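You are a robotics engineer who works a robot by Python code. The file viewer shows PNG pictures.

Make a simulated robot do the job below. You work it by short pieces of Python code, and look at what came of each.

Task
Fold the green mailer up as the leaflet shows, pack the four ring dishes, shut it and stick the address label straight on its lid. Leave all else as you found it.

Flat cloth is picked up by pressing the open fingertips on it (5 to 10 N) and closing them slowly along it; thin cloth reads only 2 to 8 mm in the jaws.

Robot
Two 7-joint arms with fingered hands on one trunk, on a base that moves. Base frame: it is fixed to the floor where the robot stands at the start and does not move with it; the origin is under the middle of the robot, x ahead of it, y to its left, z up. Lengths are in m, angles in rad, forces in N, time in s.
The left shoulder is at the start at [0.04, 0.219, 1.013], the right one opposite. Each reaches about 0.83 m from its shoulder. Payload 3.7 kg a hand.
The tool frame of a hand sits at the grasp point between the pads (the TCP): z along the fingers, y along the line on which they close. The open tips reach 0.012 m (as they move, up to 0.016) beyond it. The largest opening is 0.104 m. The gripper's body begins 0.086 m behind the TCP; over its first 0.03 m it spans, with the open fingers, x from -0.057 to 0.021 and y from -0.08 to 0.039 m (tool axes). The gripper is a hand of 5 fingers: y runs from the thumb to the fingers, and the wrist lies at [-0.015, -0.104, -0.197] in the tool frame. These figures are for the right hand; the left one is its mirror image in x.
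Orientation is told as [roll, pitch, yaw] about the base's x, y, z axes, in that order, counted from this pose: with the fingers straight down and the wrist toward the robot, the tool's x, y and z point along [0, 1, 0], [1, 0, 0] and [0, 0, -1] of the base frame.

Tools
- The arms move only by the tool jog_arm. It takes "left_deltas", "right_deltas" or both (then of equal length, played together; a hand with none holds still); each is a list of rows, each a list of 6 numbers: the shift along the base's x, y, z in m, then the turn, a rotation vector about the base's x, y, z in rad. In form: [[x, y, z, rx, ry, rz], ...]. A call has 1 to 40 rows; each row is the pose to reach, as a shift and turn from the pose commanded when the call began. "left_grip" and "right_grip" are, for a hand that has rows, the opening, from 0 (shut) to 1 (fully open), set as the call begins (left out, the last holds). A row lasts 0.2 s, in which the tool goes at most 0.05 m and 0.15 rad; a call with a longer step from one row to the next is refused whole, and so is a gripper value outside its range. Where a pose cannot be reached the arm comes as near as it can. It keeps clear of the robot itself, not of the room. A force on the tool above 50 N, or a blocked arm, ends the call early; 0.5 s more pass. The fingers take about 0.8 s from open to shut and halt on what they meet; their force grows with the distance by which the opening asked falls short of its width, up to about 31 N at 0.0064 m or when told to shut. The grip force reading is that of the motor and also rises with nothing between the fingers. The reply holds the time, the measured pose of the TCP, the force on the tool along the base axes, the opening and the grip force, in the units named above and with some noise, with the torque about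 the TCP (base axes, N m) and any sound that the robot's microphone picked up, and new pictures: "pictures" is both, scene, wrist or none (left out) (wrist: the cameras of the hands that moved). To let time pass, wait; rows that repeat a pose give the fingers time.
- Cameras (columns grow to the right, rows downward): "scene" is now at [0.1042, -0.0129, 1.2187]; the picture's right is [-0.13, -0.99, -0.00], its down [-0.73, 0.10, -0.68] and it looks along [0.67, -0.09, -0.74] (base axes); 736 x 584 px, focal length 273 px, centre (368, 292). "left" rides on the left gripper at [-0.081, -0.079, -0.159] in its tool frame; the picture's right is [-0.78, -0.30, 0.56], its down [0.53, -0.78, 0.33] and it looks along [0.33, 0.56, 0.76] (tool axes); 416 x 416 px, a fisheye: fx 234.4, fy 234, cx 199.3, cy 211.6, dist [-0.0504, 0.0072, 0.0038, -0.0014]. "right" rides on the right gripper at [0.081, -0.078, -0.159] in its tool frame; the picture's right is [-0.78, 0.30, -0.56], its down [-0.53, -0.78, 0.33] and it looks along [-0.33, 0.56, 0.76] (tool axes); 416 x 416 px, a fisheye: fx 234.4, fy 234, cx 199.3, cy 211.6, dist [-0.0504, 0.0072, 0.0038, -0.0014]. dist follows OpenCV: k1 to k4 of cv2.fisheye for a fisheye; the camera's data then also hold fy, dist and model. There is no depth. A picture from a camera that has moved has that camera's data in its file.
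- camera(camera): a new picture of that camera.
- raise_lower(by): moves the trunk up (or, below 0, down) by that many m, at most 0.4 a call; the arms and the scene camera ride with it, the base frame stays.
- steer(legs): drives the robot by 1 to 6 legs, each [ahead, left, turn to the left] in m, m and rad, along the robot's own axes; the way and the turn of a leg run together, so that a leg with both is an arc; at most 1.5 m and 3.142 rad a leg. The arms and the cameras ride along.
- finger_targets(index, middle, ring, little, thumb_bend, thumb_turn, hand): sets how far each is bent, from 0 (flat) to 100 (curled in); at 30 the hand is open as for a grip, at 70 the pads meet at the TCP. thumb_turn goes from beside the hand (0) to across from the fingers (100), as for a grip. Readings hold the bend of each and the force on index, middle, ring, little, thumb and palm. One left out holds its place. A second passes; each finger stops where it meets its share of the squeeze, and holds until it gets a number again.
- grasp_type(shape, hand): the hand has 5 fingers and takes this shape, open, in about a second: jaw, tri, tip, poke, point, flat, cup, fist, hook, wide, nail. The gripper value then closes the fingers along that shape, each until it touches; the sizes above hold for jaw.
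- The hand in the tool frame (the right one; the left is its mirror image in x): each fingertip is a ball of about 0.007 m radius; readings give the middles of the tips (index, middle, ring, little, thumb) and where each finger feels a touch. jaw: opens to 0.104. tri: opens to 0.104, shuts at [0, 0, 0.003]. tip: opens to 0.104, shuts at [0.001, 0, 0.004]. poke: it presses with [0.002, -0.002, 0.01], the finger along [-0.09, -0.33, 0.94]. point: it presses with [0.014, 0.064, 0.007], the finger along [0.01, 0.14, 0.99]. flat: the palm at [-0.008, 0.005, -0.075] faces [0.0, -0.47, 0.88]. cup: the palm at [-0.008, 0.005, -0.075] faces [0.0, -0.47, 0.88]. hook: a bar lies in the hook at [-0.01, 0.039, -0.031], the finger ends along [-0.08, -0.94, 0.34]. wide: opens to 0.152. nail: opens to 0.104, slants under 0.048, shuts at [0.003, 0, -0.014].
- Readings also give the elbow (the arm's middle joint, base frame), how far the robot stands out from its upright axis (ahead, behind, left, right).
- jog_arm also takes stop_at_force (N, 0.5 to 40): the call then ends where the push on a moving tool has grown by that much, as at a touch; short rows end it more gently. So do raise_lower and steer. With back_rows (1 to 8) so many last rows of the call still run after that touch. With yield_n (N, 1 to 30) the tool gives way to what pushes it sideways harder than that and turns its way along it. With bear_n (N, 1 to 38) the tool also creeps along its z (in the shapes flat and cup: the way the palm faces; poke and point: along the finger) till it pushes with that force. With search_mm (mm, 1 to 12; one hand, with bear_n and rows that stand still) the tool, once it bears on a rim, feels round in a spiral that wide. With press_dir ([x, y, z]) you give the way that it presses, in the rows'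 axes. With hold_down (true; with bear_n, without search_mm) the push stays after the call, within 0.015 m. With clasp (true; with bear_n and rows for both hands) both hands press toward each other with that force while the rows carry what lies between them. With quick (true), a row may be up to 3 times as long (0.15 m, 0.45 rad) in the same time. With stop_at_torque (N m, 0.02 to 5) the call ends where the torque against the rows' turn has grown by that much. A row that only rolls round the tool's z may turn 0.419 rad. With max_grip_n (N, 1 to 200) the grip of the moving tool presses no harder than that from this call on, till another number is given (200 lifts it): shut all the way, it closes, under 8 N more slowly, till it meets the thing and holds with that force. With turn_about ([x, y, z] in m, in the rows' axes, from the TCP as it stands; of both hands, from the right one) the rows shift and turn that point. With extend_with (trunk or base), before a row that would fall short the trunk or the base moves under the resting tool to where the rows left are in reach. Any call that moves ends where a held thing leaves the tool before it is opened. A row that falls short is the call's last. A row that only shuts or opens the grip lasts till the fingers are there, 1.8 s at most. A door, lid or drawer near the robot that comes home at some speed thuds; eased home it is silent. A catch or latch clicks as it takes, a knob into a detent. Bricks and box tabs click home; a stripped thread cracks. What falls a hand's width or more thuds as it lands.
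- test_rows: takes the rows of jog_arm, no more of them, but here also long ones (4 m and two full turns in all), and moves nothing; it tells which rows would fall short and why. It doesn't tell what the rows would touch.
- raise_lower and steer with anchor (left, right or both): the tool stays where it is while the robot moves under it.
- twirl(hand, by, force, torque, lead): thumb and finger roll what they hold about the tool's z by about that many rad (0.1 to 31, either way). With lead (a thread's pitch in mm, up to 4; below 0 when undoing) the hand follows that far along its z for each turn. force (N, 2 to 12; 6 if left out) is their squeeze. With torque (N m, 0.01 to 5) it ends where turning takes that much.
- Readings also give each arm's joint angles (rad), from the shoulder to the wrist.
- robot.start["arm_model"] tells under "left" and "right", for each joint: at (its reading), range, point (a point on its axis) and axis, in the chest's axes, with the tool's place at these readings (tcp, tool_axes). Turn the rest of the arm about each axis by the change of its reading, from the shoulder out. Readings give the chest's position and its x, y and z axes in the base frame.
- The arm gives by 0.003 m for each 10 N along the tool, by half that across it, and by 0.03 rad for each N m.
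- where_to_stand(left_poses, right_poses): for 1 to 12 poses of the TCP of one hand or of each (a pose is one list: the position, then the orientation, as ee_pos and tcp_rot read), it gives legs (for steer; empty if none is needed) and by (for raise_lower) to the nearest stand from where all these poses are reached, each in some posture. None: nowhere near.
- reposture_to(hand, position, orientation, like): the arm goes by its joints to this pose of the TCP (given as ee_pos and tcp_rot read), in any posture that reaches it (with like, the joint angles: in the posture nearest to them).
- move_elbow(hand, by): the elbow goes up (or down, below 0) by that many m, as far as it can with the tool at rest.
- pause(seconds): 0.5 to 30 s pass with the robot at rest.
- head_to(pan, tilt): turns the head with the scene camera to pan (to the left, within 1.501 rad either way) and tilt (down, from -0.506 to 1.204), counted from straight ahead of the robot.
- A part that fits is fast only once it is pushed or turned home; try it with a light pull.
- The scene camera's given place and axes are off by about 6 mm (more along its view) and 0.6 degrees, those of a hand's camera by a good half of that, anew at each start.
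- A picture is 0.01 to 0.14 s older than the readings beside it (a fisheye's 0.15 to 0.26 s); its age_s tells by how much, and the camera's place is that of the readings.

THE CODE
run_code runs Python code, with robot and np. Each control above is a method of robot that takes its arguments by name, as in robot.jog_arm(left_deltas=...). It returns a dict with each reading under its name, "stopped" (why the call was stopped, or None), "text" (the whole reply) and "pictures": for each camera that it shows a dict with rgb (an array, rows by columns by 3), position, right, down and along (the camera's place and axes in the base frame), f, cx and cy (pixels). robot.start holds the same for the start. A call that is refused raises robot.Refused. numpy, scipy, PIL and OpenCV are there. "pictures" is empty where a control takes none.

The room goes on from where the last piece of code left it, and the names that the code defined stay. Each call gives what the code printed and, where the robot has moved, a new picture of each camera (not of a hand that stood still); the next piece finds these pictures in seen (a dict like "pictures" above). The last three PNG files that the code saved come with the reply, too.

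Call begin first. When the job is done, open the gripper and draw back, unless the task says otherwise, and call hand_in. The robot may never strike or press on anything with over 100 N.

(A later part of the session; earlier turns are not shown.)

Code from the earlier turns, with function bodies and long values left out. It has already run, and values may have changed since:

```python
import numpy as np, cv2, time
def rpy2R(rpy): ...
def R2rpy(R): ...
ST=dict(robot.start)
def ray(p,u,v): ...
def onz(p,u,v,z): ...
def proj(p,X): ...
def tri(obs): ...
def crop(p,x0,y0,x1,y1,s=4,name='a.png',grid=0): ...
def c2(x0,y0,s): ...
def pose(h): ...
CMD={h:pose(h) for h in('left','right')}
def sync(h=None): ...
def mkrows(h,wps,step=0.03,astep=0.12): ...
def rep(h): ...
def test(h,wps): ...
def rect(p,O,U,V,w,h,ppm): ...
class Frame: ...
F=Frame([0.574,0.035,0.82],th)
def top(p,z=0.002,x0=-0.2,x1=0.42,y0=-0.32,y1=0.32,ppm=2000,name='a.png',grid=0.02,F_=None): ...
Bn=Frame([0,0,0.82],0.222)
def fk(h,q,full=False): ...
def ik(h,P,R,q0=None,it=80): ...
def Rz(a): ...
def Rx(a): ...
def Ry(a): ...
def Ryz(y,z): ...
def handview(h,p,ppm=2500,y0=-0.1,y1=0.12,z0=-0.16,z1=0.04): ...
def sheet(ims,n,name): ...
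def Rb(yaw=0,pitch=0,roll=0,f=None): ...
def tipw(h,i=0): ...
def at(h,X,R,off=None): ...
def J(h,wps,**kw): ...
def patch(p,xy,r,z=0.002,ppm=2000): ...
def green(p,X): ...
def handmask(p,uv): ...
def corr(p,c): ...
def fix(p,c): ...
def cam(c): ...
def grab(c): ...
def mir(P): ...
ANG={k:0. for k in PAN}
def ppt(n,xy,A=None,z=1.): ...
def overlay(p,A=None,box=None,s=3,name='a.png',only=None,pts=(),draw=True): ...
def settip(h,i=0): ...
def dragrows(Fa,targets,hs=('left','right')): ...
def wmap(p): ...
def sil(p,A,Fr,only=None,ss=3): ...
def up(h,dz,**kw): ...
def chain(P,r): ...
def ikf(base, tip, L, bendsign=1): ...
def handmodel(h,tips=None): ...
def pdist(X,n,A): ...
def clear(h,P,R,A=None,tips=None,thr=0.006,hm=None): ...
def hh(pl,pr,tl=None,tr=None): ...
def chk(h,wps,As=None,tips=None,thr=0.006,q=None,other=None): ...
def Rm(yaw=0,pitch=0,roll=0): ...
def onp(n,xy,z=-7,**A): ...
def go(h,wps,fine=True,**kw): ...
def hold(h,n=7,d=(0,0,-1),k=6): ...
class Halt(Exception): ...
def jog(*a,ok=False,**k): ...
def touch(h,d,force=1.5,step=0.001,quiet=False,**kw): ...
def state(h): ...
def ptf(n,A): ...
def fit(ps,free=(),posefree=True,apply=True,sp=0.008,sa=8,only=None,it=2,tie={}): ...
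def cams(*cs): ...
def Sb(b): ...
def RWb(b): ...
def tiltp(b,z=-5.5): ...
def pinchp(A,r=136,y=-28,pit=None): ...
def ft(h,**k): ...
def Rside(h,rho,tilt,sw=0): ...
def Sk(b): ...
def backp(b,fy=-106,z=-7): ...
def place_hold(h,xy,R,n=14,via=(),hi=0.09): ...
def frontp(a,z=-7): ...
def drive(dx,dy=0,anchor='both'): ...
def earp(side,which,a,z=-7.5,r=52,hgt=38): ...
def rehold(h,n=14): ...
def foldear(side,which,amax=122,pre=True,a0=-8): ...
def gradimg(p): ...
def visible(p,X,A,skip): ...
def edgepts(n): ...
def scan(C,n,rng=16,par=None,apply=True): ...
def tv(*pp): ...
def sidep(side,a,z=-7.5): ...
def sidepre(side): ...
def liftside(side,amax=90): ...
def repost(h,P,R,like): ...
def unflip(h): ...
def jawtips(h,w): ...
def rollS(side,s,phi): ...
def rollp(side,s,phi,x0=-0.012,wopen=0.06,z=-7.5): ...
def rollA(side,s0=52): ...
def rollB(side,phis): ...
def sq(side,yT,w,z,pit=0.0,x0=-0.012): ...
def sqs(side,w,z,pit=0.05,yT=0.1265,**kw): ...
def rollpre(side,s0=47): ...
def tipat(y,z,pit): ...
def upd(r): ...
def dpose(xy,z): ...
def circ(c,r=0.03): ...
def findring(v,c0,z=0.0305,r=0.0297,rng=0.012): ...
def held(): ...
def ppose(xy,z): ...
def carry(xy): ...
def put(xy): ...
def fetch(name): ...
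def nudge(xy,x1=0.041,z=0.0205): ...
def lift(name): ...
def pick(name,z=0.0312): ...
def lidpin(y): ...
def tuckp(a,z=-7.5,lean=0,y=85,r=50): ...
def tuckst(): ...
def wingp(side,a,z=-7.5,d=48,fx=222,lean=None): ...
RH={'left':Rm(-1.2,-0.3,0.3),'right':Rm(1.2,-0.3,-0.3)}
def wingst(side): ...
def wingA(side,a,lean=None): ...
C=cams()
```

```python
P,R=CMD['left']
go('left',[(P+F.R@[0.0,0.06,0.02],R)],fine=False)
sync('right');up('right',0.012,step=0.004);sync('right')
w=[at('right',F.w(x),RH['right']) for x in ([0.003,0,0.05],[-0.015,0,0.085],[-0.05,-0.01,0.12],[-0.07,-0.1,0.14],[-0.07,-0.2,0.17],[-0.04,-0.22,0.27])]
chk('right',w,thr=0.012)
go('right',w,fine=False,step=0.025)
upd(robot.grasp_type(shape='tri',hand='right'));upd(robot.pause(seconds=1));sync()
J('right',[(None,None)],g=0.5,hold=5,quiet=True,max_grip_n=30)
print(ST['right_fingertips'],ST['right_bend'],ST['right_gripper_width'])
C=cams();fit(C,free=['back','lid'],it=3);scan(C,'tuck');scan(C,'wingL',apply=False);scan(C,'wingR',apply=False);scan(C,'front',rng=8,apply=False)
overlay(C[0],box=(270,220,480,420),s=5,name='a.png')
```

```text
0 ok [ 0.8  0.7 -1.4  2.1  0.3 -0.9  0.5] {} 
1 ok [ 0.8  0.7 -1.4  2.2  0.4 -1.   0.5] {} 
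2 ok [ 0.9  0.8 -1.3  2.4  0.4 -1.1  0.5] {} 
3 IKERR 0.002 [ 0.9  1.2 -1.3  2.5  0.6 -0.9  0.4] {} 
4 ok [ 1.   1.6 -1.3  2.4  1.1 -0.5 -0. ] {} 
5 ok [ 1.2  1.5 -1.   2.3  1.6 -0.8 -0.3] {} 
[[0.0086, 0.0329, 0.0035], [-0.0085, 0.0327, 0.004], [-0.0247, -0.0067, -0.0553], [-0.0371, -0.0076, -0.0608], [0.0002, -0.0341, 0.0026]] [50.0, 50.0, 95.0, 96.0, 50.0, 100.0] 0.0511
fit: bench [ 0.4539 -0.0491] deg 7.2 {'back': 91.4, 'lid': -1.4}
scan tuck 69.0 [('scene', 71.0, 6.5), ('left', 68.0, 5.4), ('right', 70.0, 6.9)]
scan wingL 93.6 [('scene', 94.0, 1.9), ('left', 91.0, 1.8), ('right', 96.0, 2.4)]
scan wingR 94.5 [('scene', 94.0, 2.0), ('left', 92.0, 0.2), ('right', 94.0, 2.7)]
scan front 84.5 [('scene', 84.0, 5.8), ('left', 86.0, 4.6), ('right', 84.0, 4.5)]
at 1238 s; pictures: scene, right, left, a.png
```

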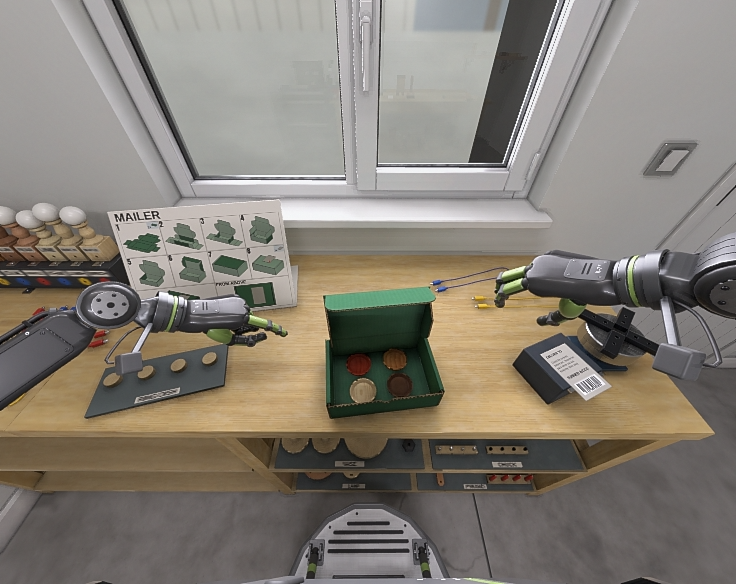

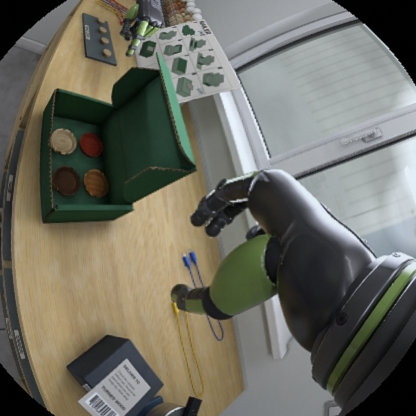

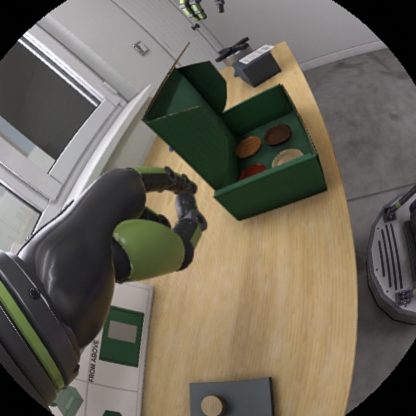

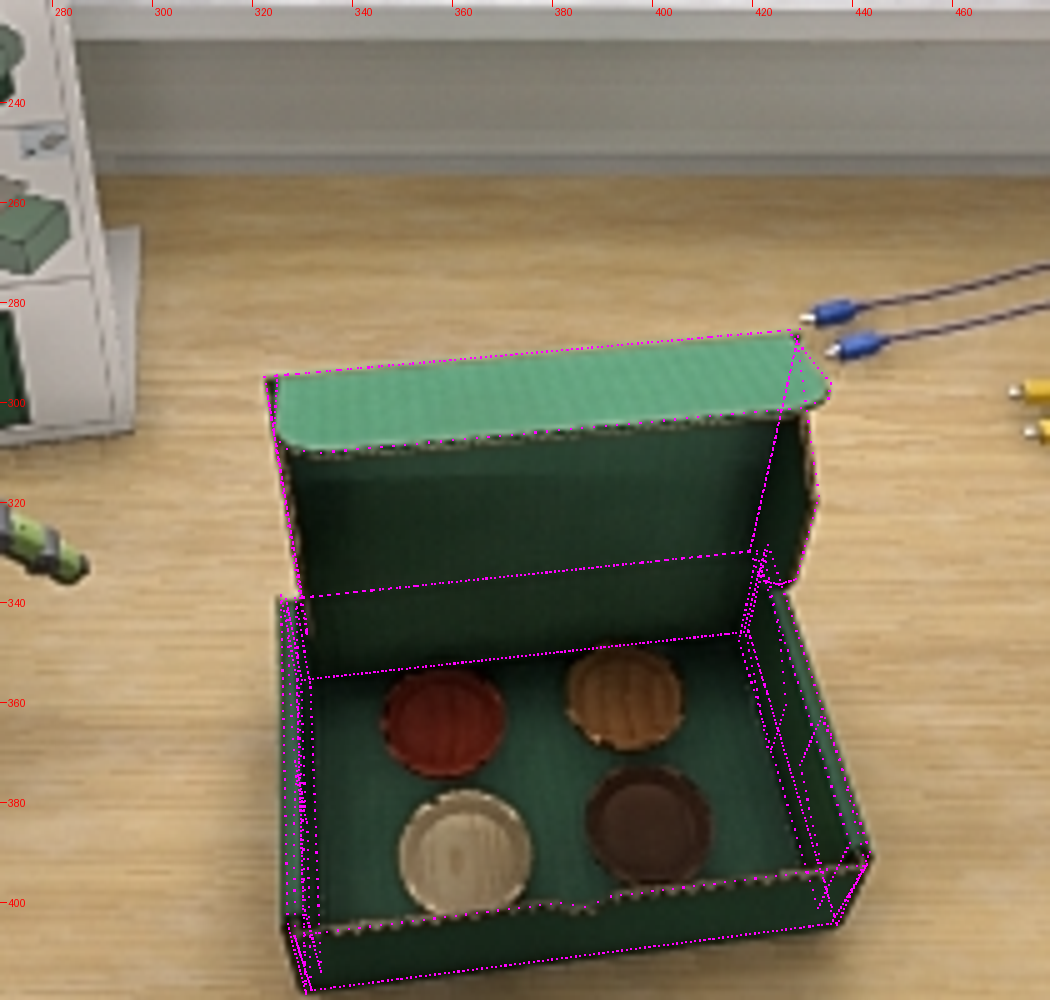

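```python
ANG.update(wingL=94.5,wingR=94.5,front=85,back=90.5,lid=-0.5)
THB=np.array(ST['right_fingertips'][4]);IDX=np.array(ST['right_fingertips'][0]);MID=np.array(ST['right_fingertips'][1])
def clA(phi,t,back=90.5): return dict(back=back,lid=180-phi-back,tuck=t)
def gap(P,R,A,off):
    Rl,tl=ptf('lid',dict(ANG,**A));x=Rl.T@(F.l(P+R@off)-tl)*1000;return -x[2]-7.5,301-x[0],x[1]
def clp(phi,t,z=-7.5,r=None,pitch=None,yaw=0.12,y=0,back=90.5):
    r=44-7*np.radians((90-phi)+(t-69))*0.85 if r is None else r
    pitch=np.interp(phi,[22,45,90],[-0.35,-0.25,-0.15]) if pitch is None else pitch
    return at('right',onp('tuck',(301+r,y),z=z,**clA(phi,t,back)),Rm(yaw,pitch),THB)
path=[(90,69),(82,80),(70,84),(58,84),(45,84),(36,92),(30,102),(26,102),(22,101),(19,100)]
BS=at('left',F.w([0.087,0,0.062]),Rm(-1.3,-0.1))
chk('right',[clp(*p_) for p_ in path],[clA(*p_) for p_ in path],other=BS,thr=0.01)
for p_ in path:print(p_,np.round(gap(*clp(*p_),clA(*p_),IDX),1),np.round(gap(*clp(*p_),clA(*p_),MID),1),np.round(F.l(clp(*p_)[0]+clp(*p_)[1]@THB)*1000),'tuck tip',np.round(ppt('tuck',(369,0),dict(ANG,**clA(*p_)))*1000))
for yaw,pitch,roll in [(-1.3,-0.1,0),(-1.3,-0.1,-0.25),(-1.5,-0.1,-0.2),(-1.1,0,-0.3)]:
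    print(yaw,pitch,roll);chk('left',[at('left',F.w([0.087,0,0.062]),Rm(yaw,pitch,roll))],[clA(45,84)],other=clp(45,84),thr=0.03)
P,R=clp(90,69,z=-20)
test('right',[(P+F.R@[-0.02,-0.1,0.05],R),(P+[0,0,0.03],R),(P,R)]+[clp(*p_) for p_ in path])
```

```text
0 ok [ 1.3  0.4 -1.2  2.   0.7 -1.6  1.1] {'thumb/tuck': 1} (0.099, 'palm', 'index')
1 ok [ 1.2  0.5 -1.2  2.1  0.6 -1.6  1.2] {'thumb/tuck': 0} (0.084, 'palm', 'index')
2 ok [ 1.2  0.5 -1.2  2.2  0.6 -1.7  1.2] {'thumb/tuck': 0} (0.073, 'palm', 'index')
3 ok [ 1.1  0.5 -1.3  2.3  0.4 -1.7  1.3] {'thumb/tuck': 0} (0.07, 'palm', 'index')
4 ok [ 1.1  0.5 -1.4  2.4  0.3 -1.7  1.4] {'thumb/tuck': 0} (0.073, 'palm', 'index')
5 ok [ 1.   0.5 -1.5  2.4  0.1 -1.7  1.4] {'index/lid': 8, 'middle/lid': 8, 'thumb/tuck': 0} (0.075, 'palm', 'index')
6 ok [ 1.   0.6 -1.5  2.4  0.  -1.6  1.4] {'index/lid': 5, 'middle/lid': 6, 'thumb/tuck': 1} (0.073, 'palm', 'index')
7 ok [ 0.9  0.6 -1.6  2.4 -0.  -1.6  1.4] {'index/lid': 3, 'middle/lid': 4, 'thumb/tuck': 0} (0.075, 'palm', 'index')
8 ok [ 0.9  0.6 -1.6  2.4 -0.1 -1.6  1.4] {'index/lid': 1, 'middle/lid': 1, 'thumb/tuck': 0} (0.078, 'index', 'middle')
9 ok [ 0.9  0.6 -1.6  2.4 -0.1 -1.6  1.4] {'index/lid': -1, 'middle/lid': -1, 'thumb/tuck': 0} (0.079, 'index', 'middle')
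(90, 69) [ 18.4 -32.8  16.3] [ 20.3 -32.3  -0.7] [ 38.  -0. 249.] tuck tip [ 13.   0. 249.]
(82, 80) [ 17.1 -16.9  16.3] [ 19.  -16.1  -0.7] [ 14.  -0. 233.] tuck tip [-12.   0. 226.]
(70, 84) [16.9 -2.  16.2] [18.6 -0.8 -0.8] [-16.   0. 214.] tuck tip [-41.   0. 200.]
(58, 84) [15.2  9.7 16.2] [16.5 11.2 -0.8] [-42.  -0. 193.] tuck tip [-64.   0. 172.]
(45, 84) [10.9 21.5 16.1] [12.  23.3 -0.8] [-64.  -0. 164.] tuck tip [-83.   0. 138.]
(36, 92) [ 7.  33.  16.1] [ 7.8 34.9 -0.9] [-72.  -0. 138.] tuck tip [-83.   0. 107.]
(30, 102) [ 4.6 43.  16. ] [ 5.2 45.  -1. ] [-72.  -0. 120.] tuck tip [-75.   0.  85.]
(26, 102) [ 2.7 45.4 16. ] [ 3.1 47.4 -1. ] [-75.  -0. 110.] tuck tip [-75.   0.  75.]
(22, 101) [ 0.5 47.1 15.9] [ 0.8 49.2 -1.1] [-77.  -0. 100.] tuck tip [-76.   0.  64.]
(19, 100) [-1.8 48.6 15.9] [-1.7 50.7 -1.1] [-79.   0.  92.] tuck tip [-76.   0.  57.]
-1.3 -0.1 0
0 ok [ 0.8  0.5 -1.   1.6  1.2 -1.  -0.4] {'index/back': 3, 'index/lid': 4, 'middle/back': 15, 'middle/lid': 15, 'ring/back': 29, 'ring/lid': 29, 'thumb/back': 2, 'thumb/lid': -4, 'thumb/stripL': 27, 'thumb/inL': 27, 'thumb/wingL': 15, 'cam/lid': 11, 'cam/tuck': 15, 'cam/wingL': 14} (0.073, 'palm', 'index')
-1.3 -0.1 -0.25
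0 ok [ 0.8  0.5 -0.9  1.3  1.5 -1.1 -0.6] {'index/back': 3, 'index/lid': 6, 'middle/back': 18, 'middle/lid': 18, 'thumb/back': 1, 'thumb/lid': 0, 'thumb/ebL': 27, 'thumb/sideL': 27, 'thumb/stripL': 23, 'thumb/inL': 23, 'thumb/wingL': 17} (0.095, 'palm', 'index')
-1.5 -0.1 -0.2
0 ok [ 0.9  0.4 -0.9  1.2  1.6 -1.2 -0.9] {'index/back': 3, 'index/lid': 6, 'thumb/back': 7, 'thumb/lid': 7, 'thumb/wingL': 28} (0.099, 'palm', 'index')
-1.1 0 -0.3
0 ok [ 0.8  0.5 -0.9  1.5  1.3 -1.1 -0.2] {'index/back': 3, 'index/lid': 6, 'middle/back': 11, 'middle/lid': 11, 'ring/back': 21, 'ring/lid': 21, 'ring/wingL': 29, 'thumb/back': 6, 'thumb/lid': -3, 'thumb/wingL': 18} (0.069, 'cam', 'index')
every row is in reach
right fingertips at the last pose, as now bent (base frame): [[0.431, 0.062, 0.932], [0.44, 0.046, 0.932], [0.395, 0.005, 0.974], [0.398, -0.007, 0.979], [0.379, 0.025, 0.91]]
at 1238 s; pictures: scene
```

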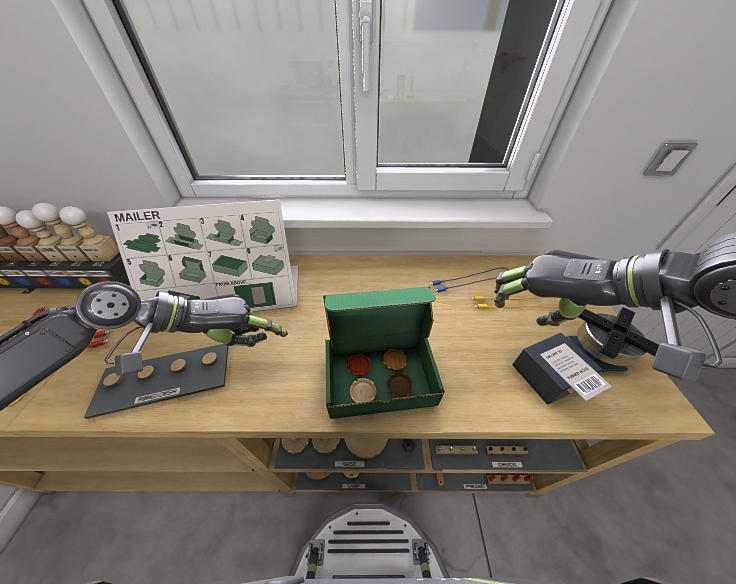

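```python
drive(-0.05,0,anchor='both')
upd(robot.grasp_type(shape='poke',hand='left'));upd(robot.pause(seconds=1));settip('left');sync()
C=cams();fit(C,free=[],it=3)
for yaw,pitch,roll in [(-1.3,-0.2,0),(-1.3,-0.3,-0.15),(-1.5,-0.3,-0.15),(-1.5,-0.4,-0.2),(-1.3,-0.3,-0.3)]:
    print(yaw,pitch,roll);chk('left',[at('left',F.w([0.087,0,0.062]),Rm(yaw,pitch,roll))]*2,[clA(45,84),clA(90,69)],other=clp(45,84),thr=0.02)
chk('right',[clp(*p_) for p_ in path[::3]],[clA(*p_) for p_ in path[::3]],thr=0.0)
```

```text
drive None [-0.0153 -0.027 ] 0.229
fit: bench [ 0.453  -0.0491] deg 7.2 {}
-1.3 -0.2 0
0 ok [ 0.9  0.3 -1.   1.2  1.3 -0.9 -0.6] {'index/back': 2, 'index/lid': 2, 'thumb/back': 9, 'thumb/lid': 4, 'cam/lid': 2, 'cam/tuck': 2, 'cam/wingL': 13} (0.039, 'cam', 'index')
1 ok [ 0.9  0.3 -1.   1.2  1.3 -0.9 -0.6] {'index/back': 2, 'index/lid': -2, 'middle/lid': 11, 'thumb/back': 9, 'thumb/lid': -15, 'palm/lid': -16, 'palm/wingL': 12, 'wrist/lid': -31, 'wrist/tuck': -14, 'wrist/wingL': -31, 'cam/lid': 13, 'cam/tuck': 10, 'cam/wingL': 6} (0.039, 'cam', 'index')
-1.3 -0.3 -0.15
0 ok [ 0.9  0.3 -0.9  1.1  1.5 -1.  -0.8] {'index/back': 3, 'index/lid': 4, 'thumb/back': 6, 'thumb/lid': 5, 'cam/lid': 13, 'cam/tuck': 14, 'cam/wingL': 13} (0.059, 'cam', 'index')
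1 ok [ 0.9  0.3 -0.9  1.1  1.5 -1.  -0.8] {'index/back': 3, 'index/lid': 3, 'middle/lid': 16, 'thumb/back': 6, 'thumb/lid': -12, 'palm/lid': -9, 'palm/wingL': 2, 'wrist/lid': -10, 'wrist/tuck': 15, 'wrist/wingL': -10, 'cam/wingL': -12} (0.059, 'cam', 'index')
-1.5 -0.3 -0.15
0 ok [ 0.9  0.2 -0.9  0.9  1.7 -1.1 -1.1] {'index/back': 3, 'index/lid': 3, 'thumb/back': 10, 'thumb/lid': 10} (0.074, 'palm', 'middle')
1 ok [ 0.9  0.2 -0.9  0.9  1.7 -1.1 -1.1] {'index/back': 3, 'index/lid': 3, 'middle/lid': 19, 'thumb/back': 10, 'thumb/lid': 2, 'palm/lid': 2, 'palm/wingL': 15, 'wrist/lid': 12, 'wrist/wingL': 12, 'cam/tuck': 19, 'cam/wingL': -7} (0.074, 'palm', 'middle')
-1.5 -0.4 -0.2
0 ok [ 0.9  0.2 -0.8  0.7  1.8 -1.2 -1.3] {'index/back': 3, 'index/lid': 4, 'thumb/back': 8, 'thumb/lid': 8} (0.08, 'palm', 'middle')
1 ok [ 0.9  0.2 -0.8  0.7  1.8 -1.2 -1.3] {'index/back': 3, 'index/lid': 4, 'thumb/back': 8, 'thumb/lid': 5, 'palm/lid': 6, 'palm/wingL': 16, 'wrist/lid': 19, 'wrist/wingL': 19, 'cam/wingL': 8} (0.08, 'palm', 'middle')
-1.3 -0.3 -0.3
0 ok [ 0.9  0.2 -0.8  0.9  1.7 -1.1 -0.9] {'index/back': 3, 'index/lid': 5, 'thumb/back': 8, 'thumb/lid': 8} (0.071, 'cam', 'index')
1 ok [ 0.9  0.2 -0.8  0.9  1.7 -1.1 -0.9] {'index/back': 3, 'index/lid': 5, 'thumb/back': 8, 'thumb/lid': -3, 'palm/lid': 8, 'palm/wingL': 13, 'wrist/lid': 11, 'wrist/wingL': 11, 'cam/tuck': 10, 'cam/wingL': -11} (0.071, 'cam', 'index')
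0 ok [ 1.3  0.4 -1.1  1.8  0.7 -1.5  1. ] {} 
1 ok [ 1.1  0.5 -1.3  2.2  0.4 -1.6  1.2] {} 
2 ok [ 0.9  0.6 -1.4  2.2  0.1 -1.5  1.3] {} 
3 ok [ 0.9  0.6 -1.5  2.2 -0.1 -1.4  1.4] {'index/lid': -1, 'middle/lid': -1}
at 1243 s; pictures: scene
```

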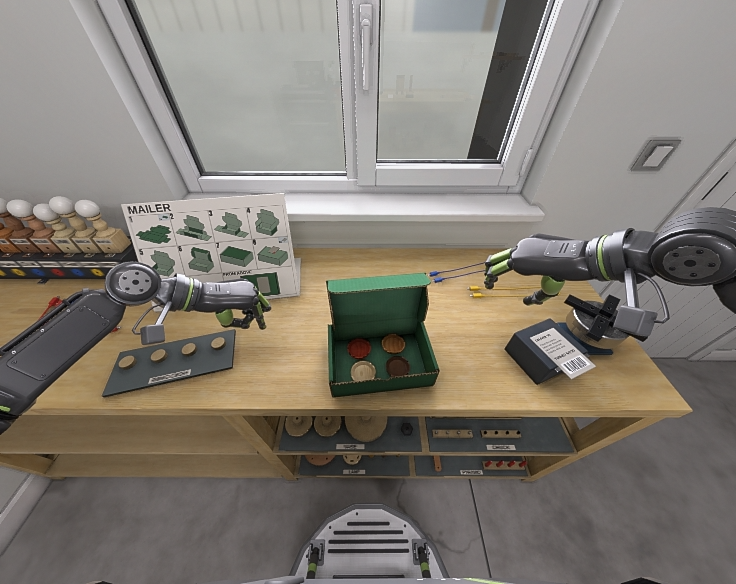

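```python
P,R=clp(90,69,z=-14)
w=[(P+F.R@[-0.03,-0.14,0.05],R),(P+[0,0,0.035],R),(P,R)]
chk('right',w,thr=0.012)
go('right',w[:2],fine=False);go('right',w[2:],step=0.008,stop_at_force=3)
def stt():
    print('thumb',np.round(F.l(tipw('right',4))*1000,1),'idx',np.round(F.l(tipw('right',0))*1000,1),'F',np.round(np.array(ST.get('right_mean force',ST['right_contact_force']))@F.R,2),ST['right_finger forces'],ST['right_bend'])
stt()
pp=[(90,69),(88,74),(85,79),(82,82),(78,84),(74,84),(70,84),(66,84)]
J('right',[clp(*p_) for p_ in pp],step=0.005,hold=3,quiet=True,stop_at_force=7);stt()
C=cams();ANG.update(clA(66,84));fit(C,free=['back','lid'],it=3);scan(C,'tuck',apply=False)
overlay(C[0],box=(270,220,480,420),s=5,name='a.png');overlay(C[1],s=2.5,name='b.png')
```

```text
0 ok [ 1.3  0.8 -1.   2.   1.  -1.4  0.8] {} 
1 ok [ 1.4  0.4 -1.2  1.8  0.8 -1.5  1. ] {} 
2 ok [ 1.3  0.4 -1.2  1.8  0.7 -1.5  1. ] {'thumb/tuck': 7} 
thumb [ 40.8   0.1 254.5] idx [105.8  16.4 263.6] F [ 0.88 -0.21 -0.6 ] [0.0, 0.0, 0.1, 0.0, 0.0, 0.0] [50.0, 50.0, 95.0, 96.0, 50.0, 100.0]
thumb [-26.   -1.1 209. ] idx [ 38.6  15.5 220.9] F [-0.06  0.14  2.25] [0.0, 0.0, 0.1, 0.0, 1.7, 0.0] [50.0, 50.0, 95.0, 96.0, 50.0, 100.0]
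fit: bench [ 0.4524 -0.0496] deg 7.1 {'back': 90.3, 'lid': 22.5}
scan tuck 86.0 [('scene', 81.0, 0.4), ('left', 87.0, 3.1), ('right', 86.0, 6.9)]
at 1255 s; pictures: scene, right, a.png, b.png
```

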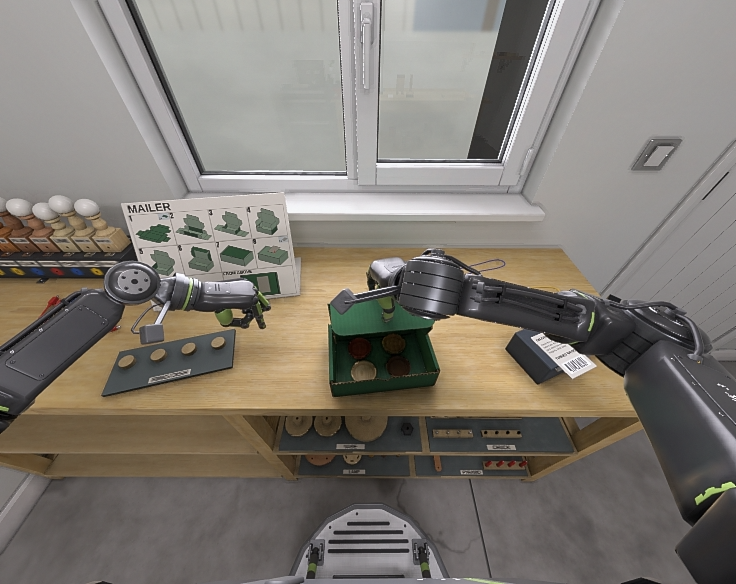

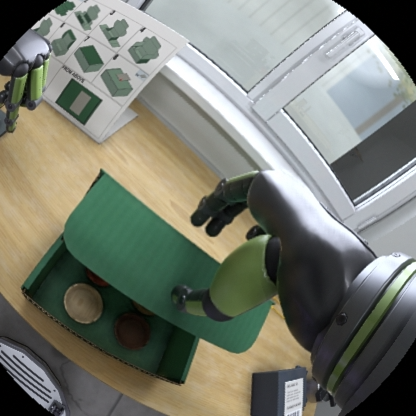

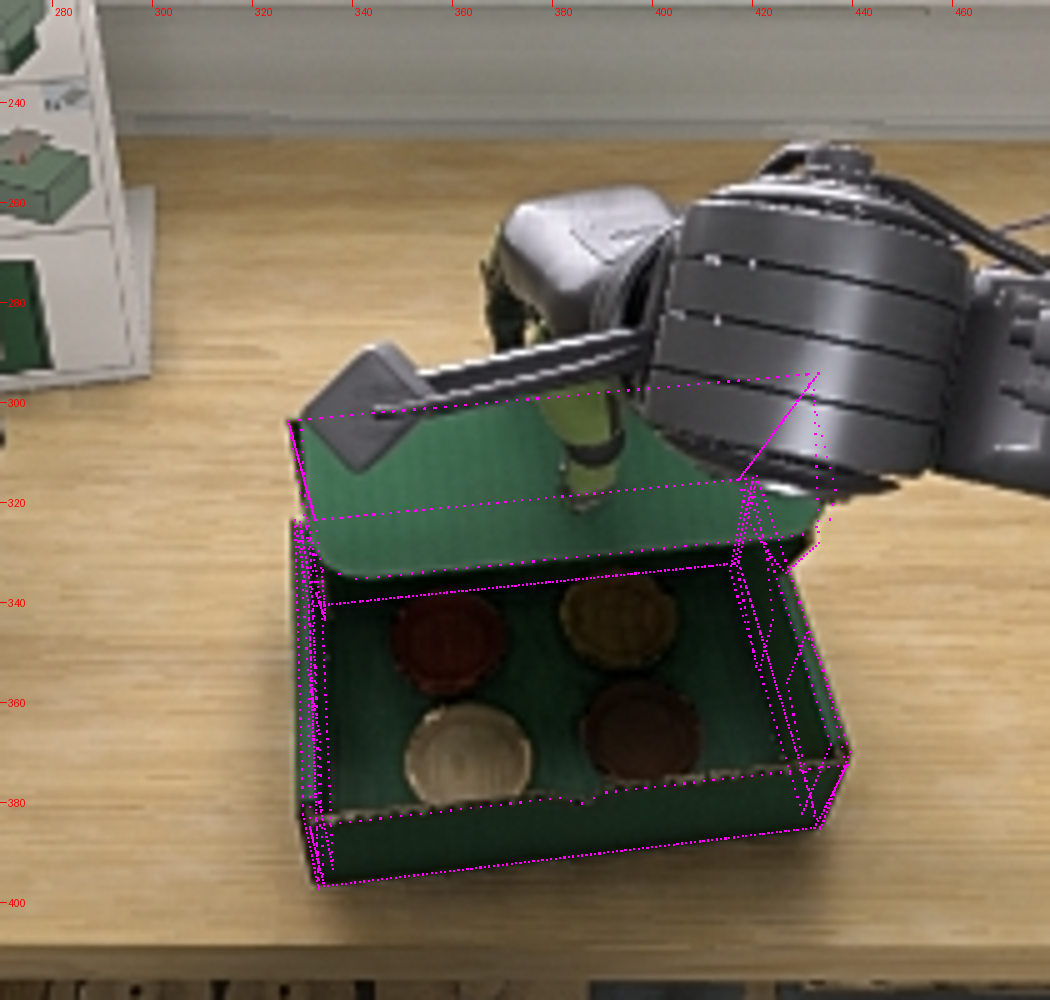

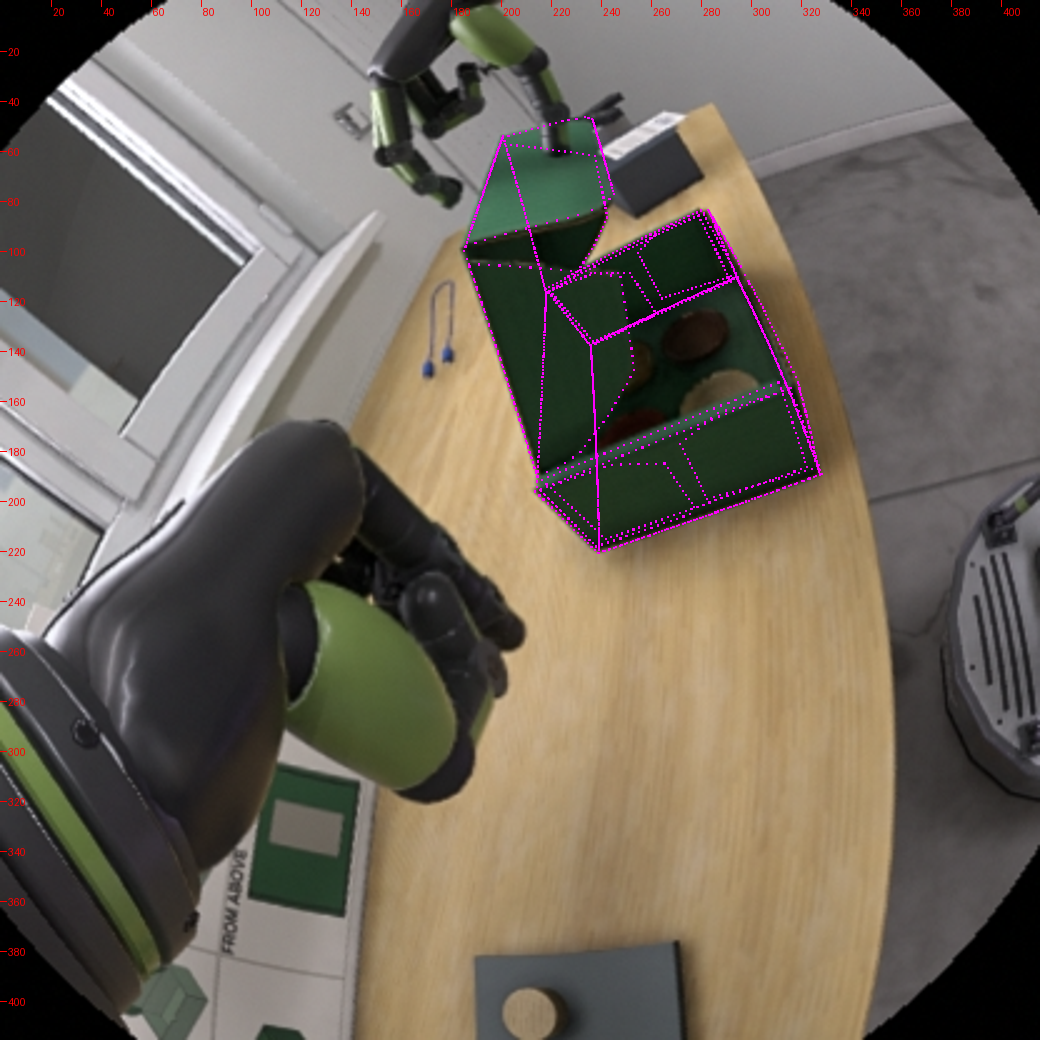

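```python
J('right',[clp(p_,84) for p_ in (62,58,54,50)],step=0.005,hold=3,quiet=True,stop_at_force=5);stt()
C=cams();ANG.update(clA(51,85));fit(C,free=['back','lid'],it=3);scan(C,'tuck')
overlay(C[1],box=(140,20,350,240),s=4.5,name='b.png')
RBS=Rm(-1.5,-0.3,-0.15)
wb=[at('left',F.w(x),RBS) for x in ([0.10,0.19,0.11],[0.105,0.12,0.085],[0.105,0.0,0.07],[0.094,0,0.063])]
chk('left',wb,other=pose('right'),thr=0.02)
test('left',wb)
```

```text
thumb [-56.9  -1.1 175.2] idx [  6.9  15.8 190.8] F [-0.43  0.17  1.84] [0.1, 0.0, 0.1, 0.0, 1.7, 0.0] [50.0, 50.0, 95.0, 96.0, 50.0, 100.0]
fit: bench [ 0.4528 -0.05  ] deg 7.3 {'back': 88.0, 'lid': 37.3}
scan tuck 85.0 [('scene', 84.0, 0.2), ('left', 85.0, 3.4), ('right', 85.0, 5.5)]
0 ok [ 0.9  0.6 -0.7  1.   1.8 -1.4 -1.2] {} (0.18, 'middle', 'index')
1 ok [ 0.9  0.4 -0.8  0.9  1.8 -1.3 -1.2] {'index/back': 20} (0.131, 'index', 'index')
2 ok [ 1.   0.1 -0.9  0.7  1.7 -1.2 -1.2] {'index/back': 18, 'index/lid': 18} (0.079, 'cam', 'index')
3 ok [ 1.   0.2 -0.9  0.8  1.7 -1.1 -1.1] {'index/back': 7, 'index/lid': 7, 'thumb/back': 13, 'thumb/lid': 13, 'cam/lid': 14, 'cam/tuck': 19, 'cam/wingL': 14} (0.076, 'cam', 'index')
every row is in reach
left fingertips at the last pose, as now bent (base frame): [[0.54, 0.084, 0.882], [0.55, 0.109, 0.926], [0.564, 0.121, 0.931], [0.575, 0.129, 0.935], [0.537, 0.101, 0.923]]
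at 1259 s; pictures: scene, right, b.png
```

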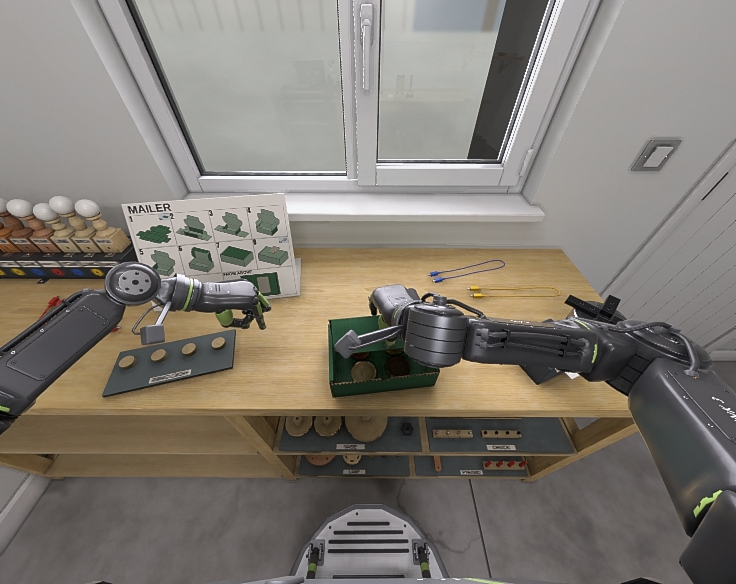

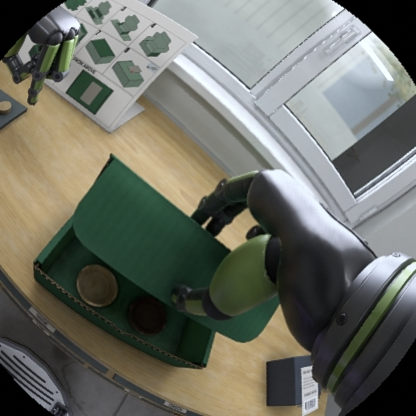

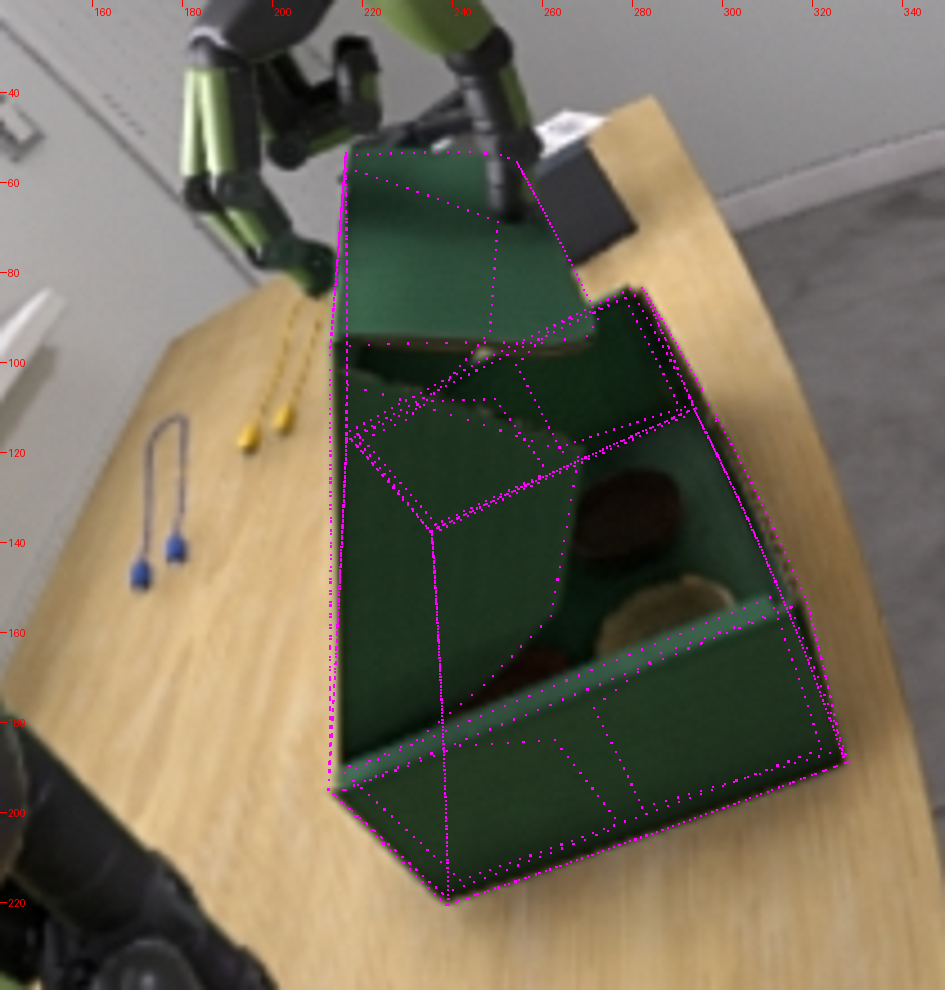

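```python
def thr():
    X=F.l(tipw('right',4));R,t=ptf('tuck',ANG);x=R.T@(X-t)*1000
    print('thumb on tuck r',round(x[0]-301,1),'z',round(x[2],1),'phi',round(180-ANG['back']-ANG['lid'],1),'t',ANG['tuck'],'idx gap',np.round(gap(*pose('right'),{},np.array(ST['right_fingertips'][0])),1),'tuck tip',np.round(ppt('tuck',(369,0))*1000,1))
    return x[0]-301
thr()
go('left',wb[:3],step=0.02,fine=False,stop_at_force=None)
go('left',wb[3:],step=0.005)
state('left')
touch('left',F.R@[-0.008,0,0],force=1.0)
C=cams();fit(C,free=['back','lid'],it=3);scan(C,'tuck');thr();state('left')
overlay(C[1],s=2.5,name='a.png');overlay(C[2],s=2.5,name='b.png')
```

```text
thumb on tuck r 54.7 z -5.2 phi 54.7 t 85.0 idx gap [-1.3 13.2 16.2] tuck tip [-65.7   0.  163.2]
left tip [94.  -0.4 61.7] F [-0.48 -0.15  0.5 ] [0.0, 0.1, 0.1, 0.0, 0.0, 0.0] []
left tip [85.8 -2.3 64. ] None [0.1, 0.0, 0.0, 0.1, 0.0, 0.0] [0.0, 0.1, 0.3]
fit: bench [ 0.4503 -0.0481] deg 7.3 {'back': 89.8, 'lid': 34.3}
scan tuck 85.0 [('scene', 79.0, 0.0), ('left', 69.0, 0.0), ('right', 85.0, 5.1)]
thumb on tuck r 53.1 z -2.3 phi 55.9 t 85.0 idx gap [ 1.1 14.9 12.9] tuck tip [-66.4   0.  166. ]
left tip [88.  -4.5 64.2] F [-0.02  0.32 -0.15] [0.0, 0.0, 0.0, 0.0, 0.1, 0.0] []
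at 1268 s; pictures: scene, left, a.png, b.png
```

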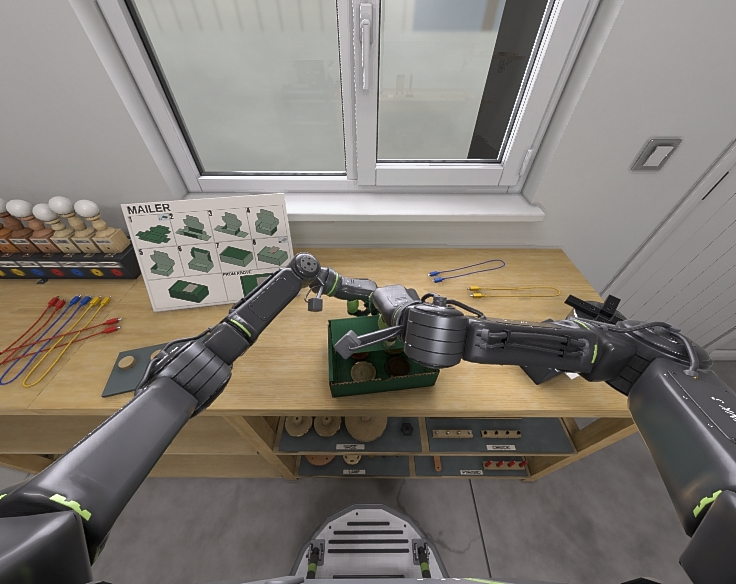

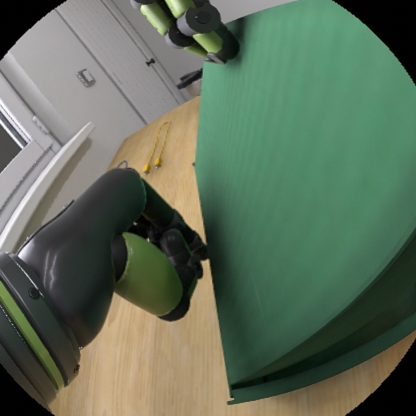

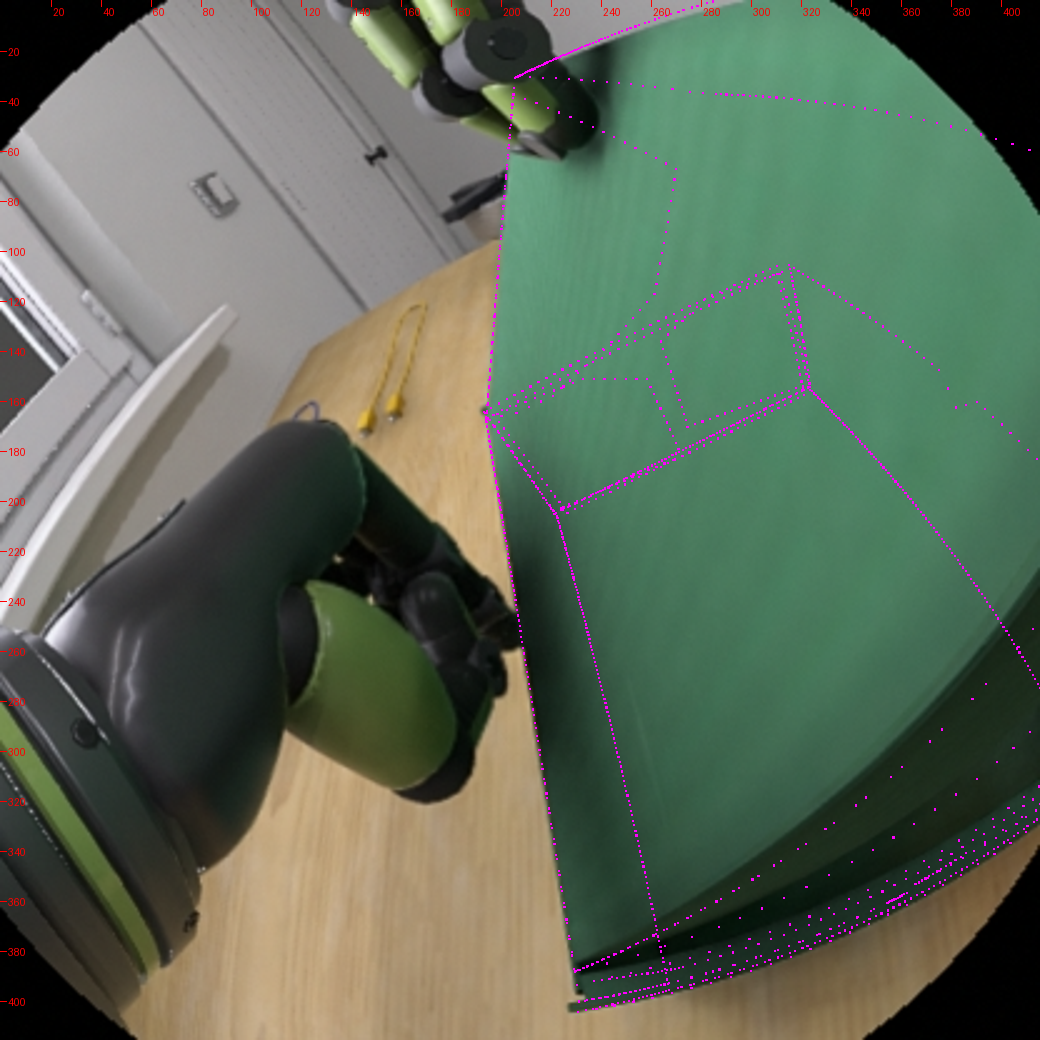

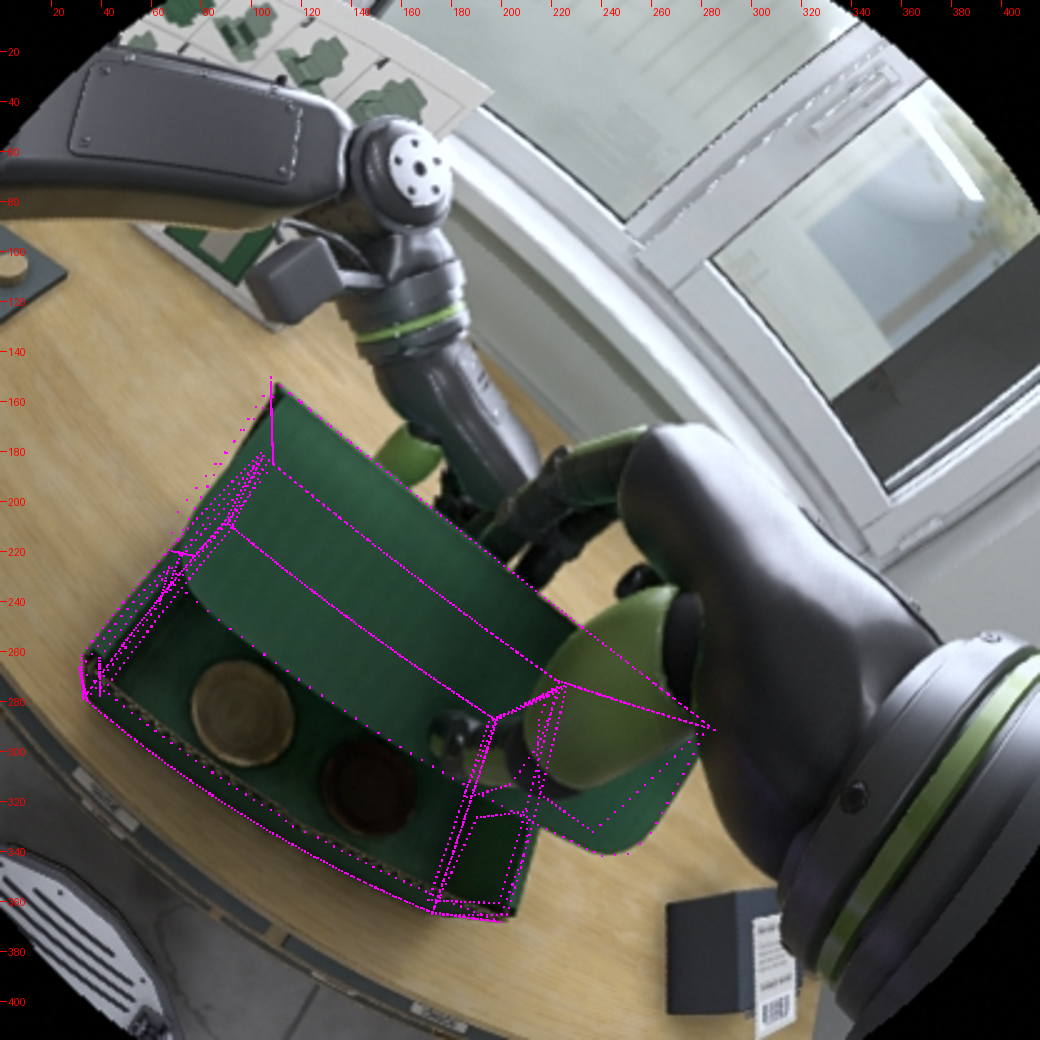

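```python
F.set(Bn.w([0.4525,-0.0497,0]),Bn.th+np.radians(7.25))
ANG.update(back=90,lid=35,tuck=86)
fit([C[0],C[2]],free=['back','lid'],posefree=False,it=3);scan([C[2]],'tuck');thr();stt()
from scipy.optimize import brentq
def clq(phi,t,r,g=0,back=90.0,**k):
    f=lambda p:min(gap(*clp(phi,t,r=r,pitch=p,back=back,**k),clA(phi,t,back),o)[0] for o in(IDX,MID))-g
    p=brentq(f,-0.8,0.3);return clp(phi,t,r=r,pitch=p,back=back,**k)
pp=[(52,86,52),(48,86,48),(44,85,44),(40,85,41),(36,86,38)]
for p_ in pp+[(30,102,36),(26,102,35),(22,101,35)]:
    P,R=clq(*p_);print(p_,np.round(F.l(P+R@THB)*1000),np.round(F.R.T@R[:,2],2),np.round(gap(P,R,clA(*p_[:2],90),IDX)))
print(np.round(F.R.T@CMD['right'][1][:,2],2))
```

```text
fit: bench [ 0.4525 -0.0497] deg 7.2 {'back': 89.9, 'lid': 34.6}
scan tuck 85.0 [('right', 85.0, 9.8)]
thumb on tuck r 53.5 z -3.7 phi 55.4 t 85.0 idx gap [ 0.7 14.  14.8] tuck tip [-67.2   0.  165. ]
thumb [-56.9  -1.3 176.2] idx [  7.4  14.8 192.2] F [-1.24  0.12  1.8 ] [0.8, 0.0, 0.1, 0.0, 1.7, 0.0] [50.0, 50.0, 95.0, 96.0, 50.0, 100.0]
(52, 86, 52) [-63.  -0. 171.] [ 0.24  0.03 -0.97] [-0. 15. 16.]
(48, 86, 48) [-66.   0. 164.] [ 0.19  0.02 -0.98] [ 0. 23. 16.]
(44, 85, 44) [-70.  -0. 157.] [ 0.15  0.02 -0.99] [ 0. 28. 16.]
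(40, 85, 41) [-73.  -0. 148.] [ 0.15  0.02 -0.99] [ 0. 32. 16.]
(36, 86, 38) [-75.  -0. 140.] [ 0.15  0.02 -0.99] [ 0. 36. 16.]
(30, 102, 36) [-72.   0. 118.] [ 0.25  0.03 -0.97] [ 0. 46. 16.]
(26, 102, 35) [-75.   0. 109.] [ 0.29  0.04 -0.96] [ 0. 47. 16.]
(22, 101, 35) [-77.  -0.  98.] [ 0.36  0.04 -0.93] [ 0. 47. 16.]
[ 0.23  0.03 -0.97]
at 1268 s; pictures: none, as the robot has not moved
```

```python
J('right',[clq(*p_) for p_ in pp],step=0.004,astep=0.04,hold=3,quiet=True,stop_at_force=6);stt();state('left')
C=cams();ANG.update(clA(36,85,90));fit([C[0],C[2]],free=['back','lid'],it=3);scan([C[0],C[2]],'tuck');thr()
overlay(C[2],s=2.5,name='a.png');overlay(C[1],s=2.5,name='b.png')
```

```text
thumb [-74.4  -1.6 140.4] idx [-11.3  15.7 149.2] F [-1.32 -0.32  2.46] [1.0, 0.1, 0.1, 0.0, 2.1, 0.0] [50.0, 50.0, 95.0, 96.0, 51.0, 100.0]
left tip [86.1 -2.9 64.3] F [-0.27  0.46  0.03] [0.1, 0.1, 0.0, 0.0, 0.0, 0.1] []
fit: bench [ 0.4526 -0.0487] deg 7.0 {'back': 89.5, 'lid': 54.6}
scan tuck 81.0 [('scene', 79.0, 1.4), ('right', 81.0, 11.6)]
thumb on tuck r 39.5 z -4.6 phi 35.9 t 81.0 idx gap [-0.8 34.2 15. ] tuck tip [-91.9   0.  114.8]
at 1272 s; pictures: scene, right, a.png, b.png
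```

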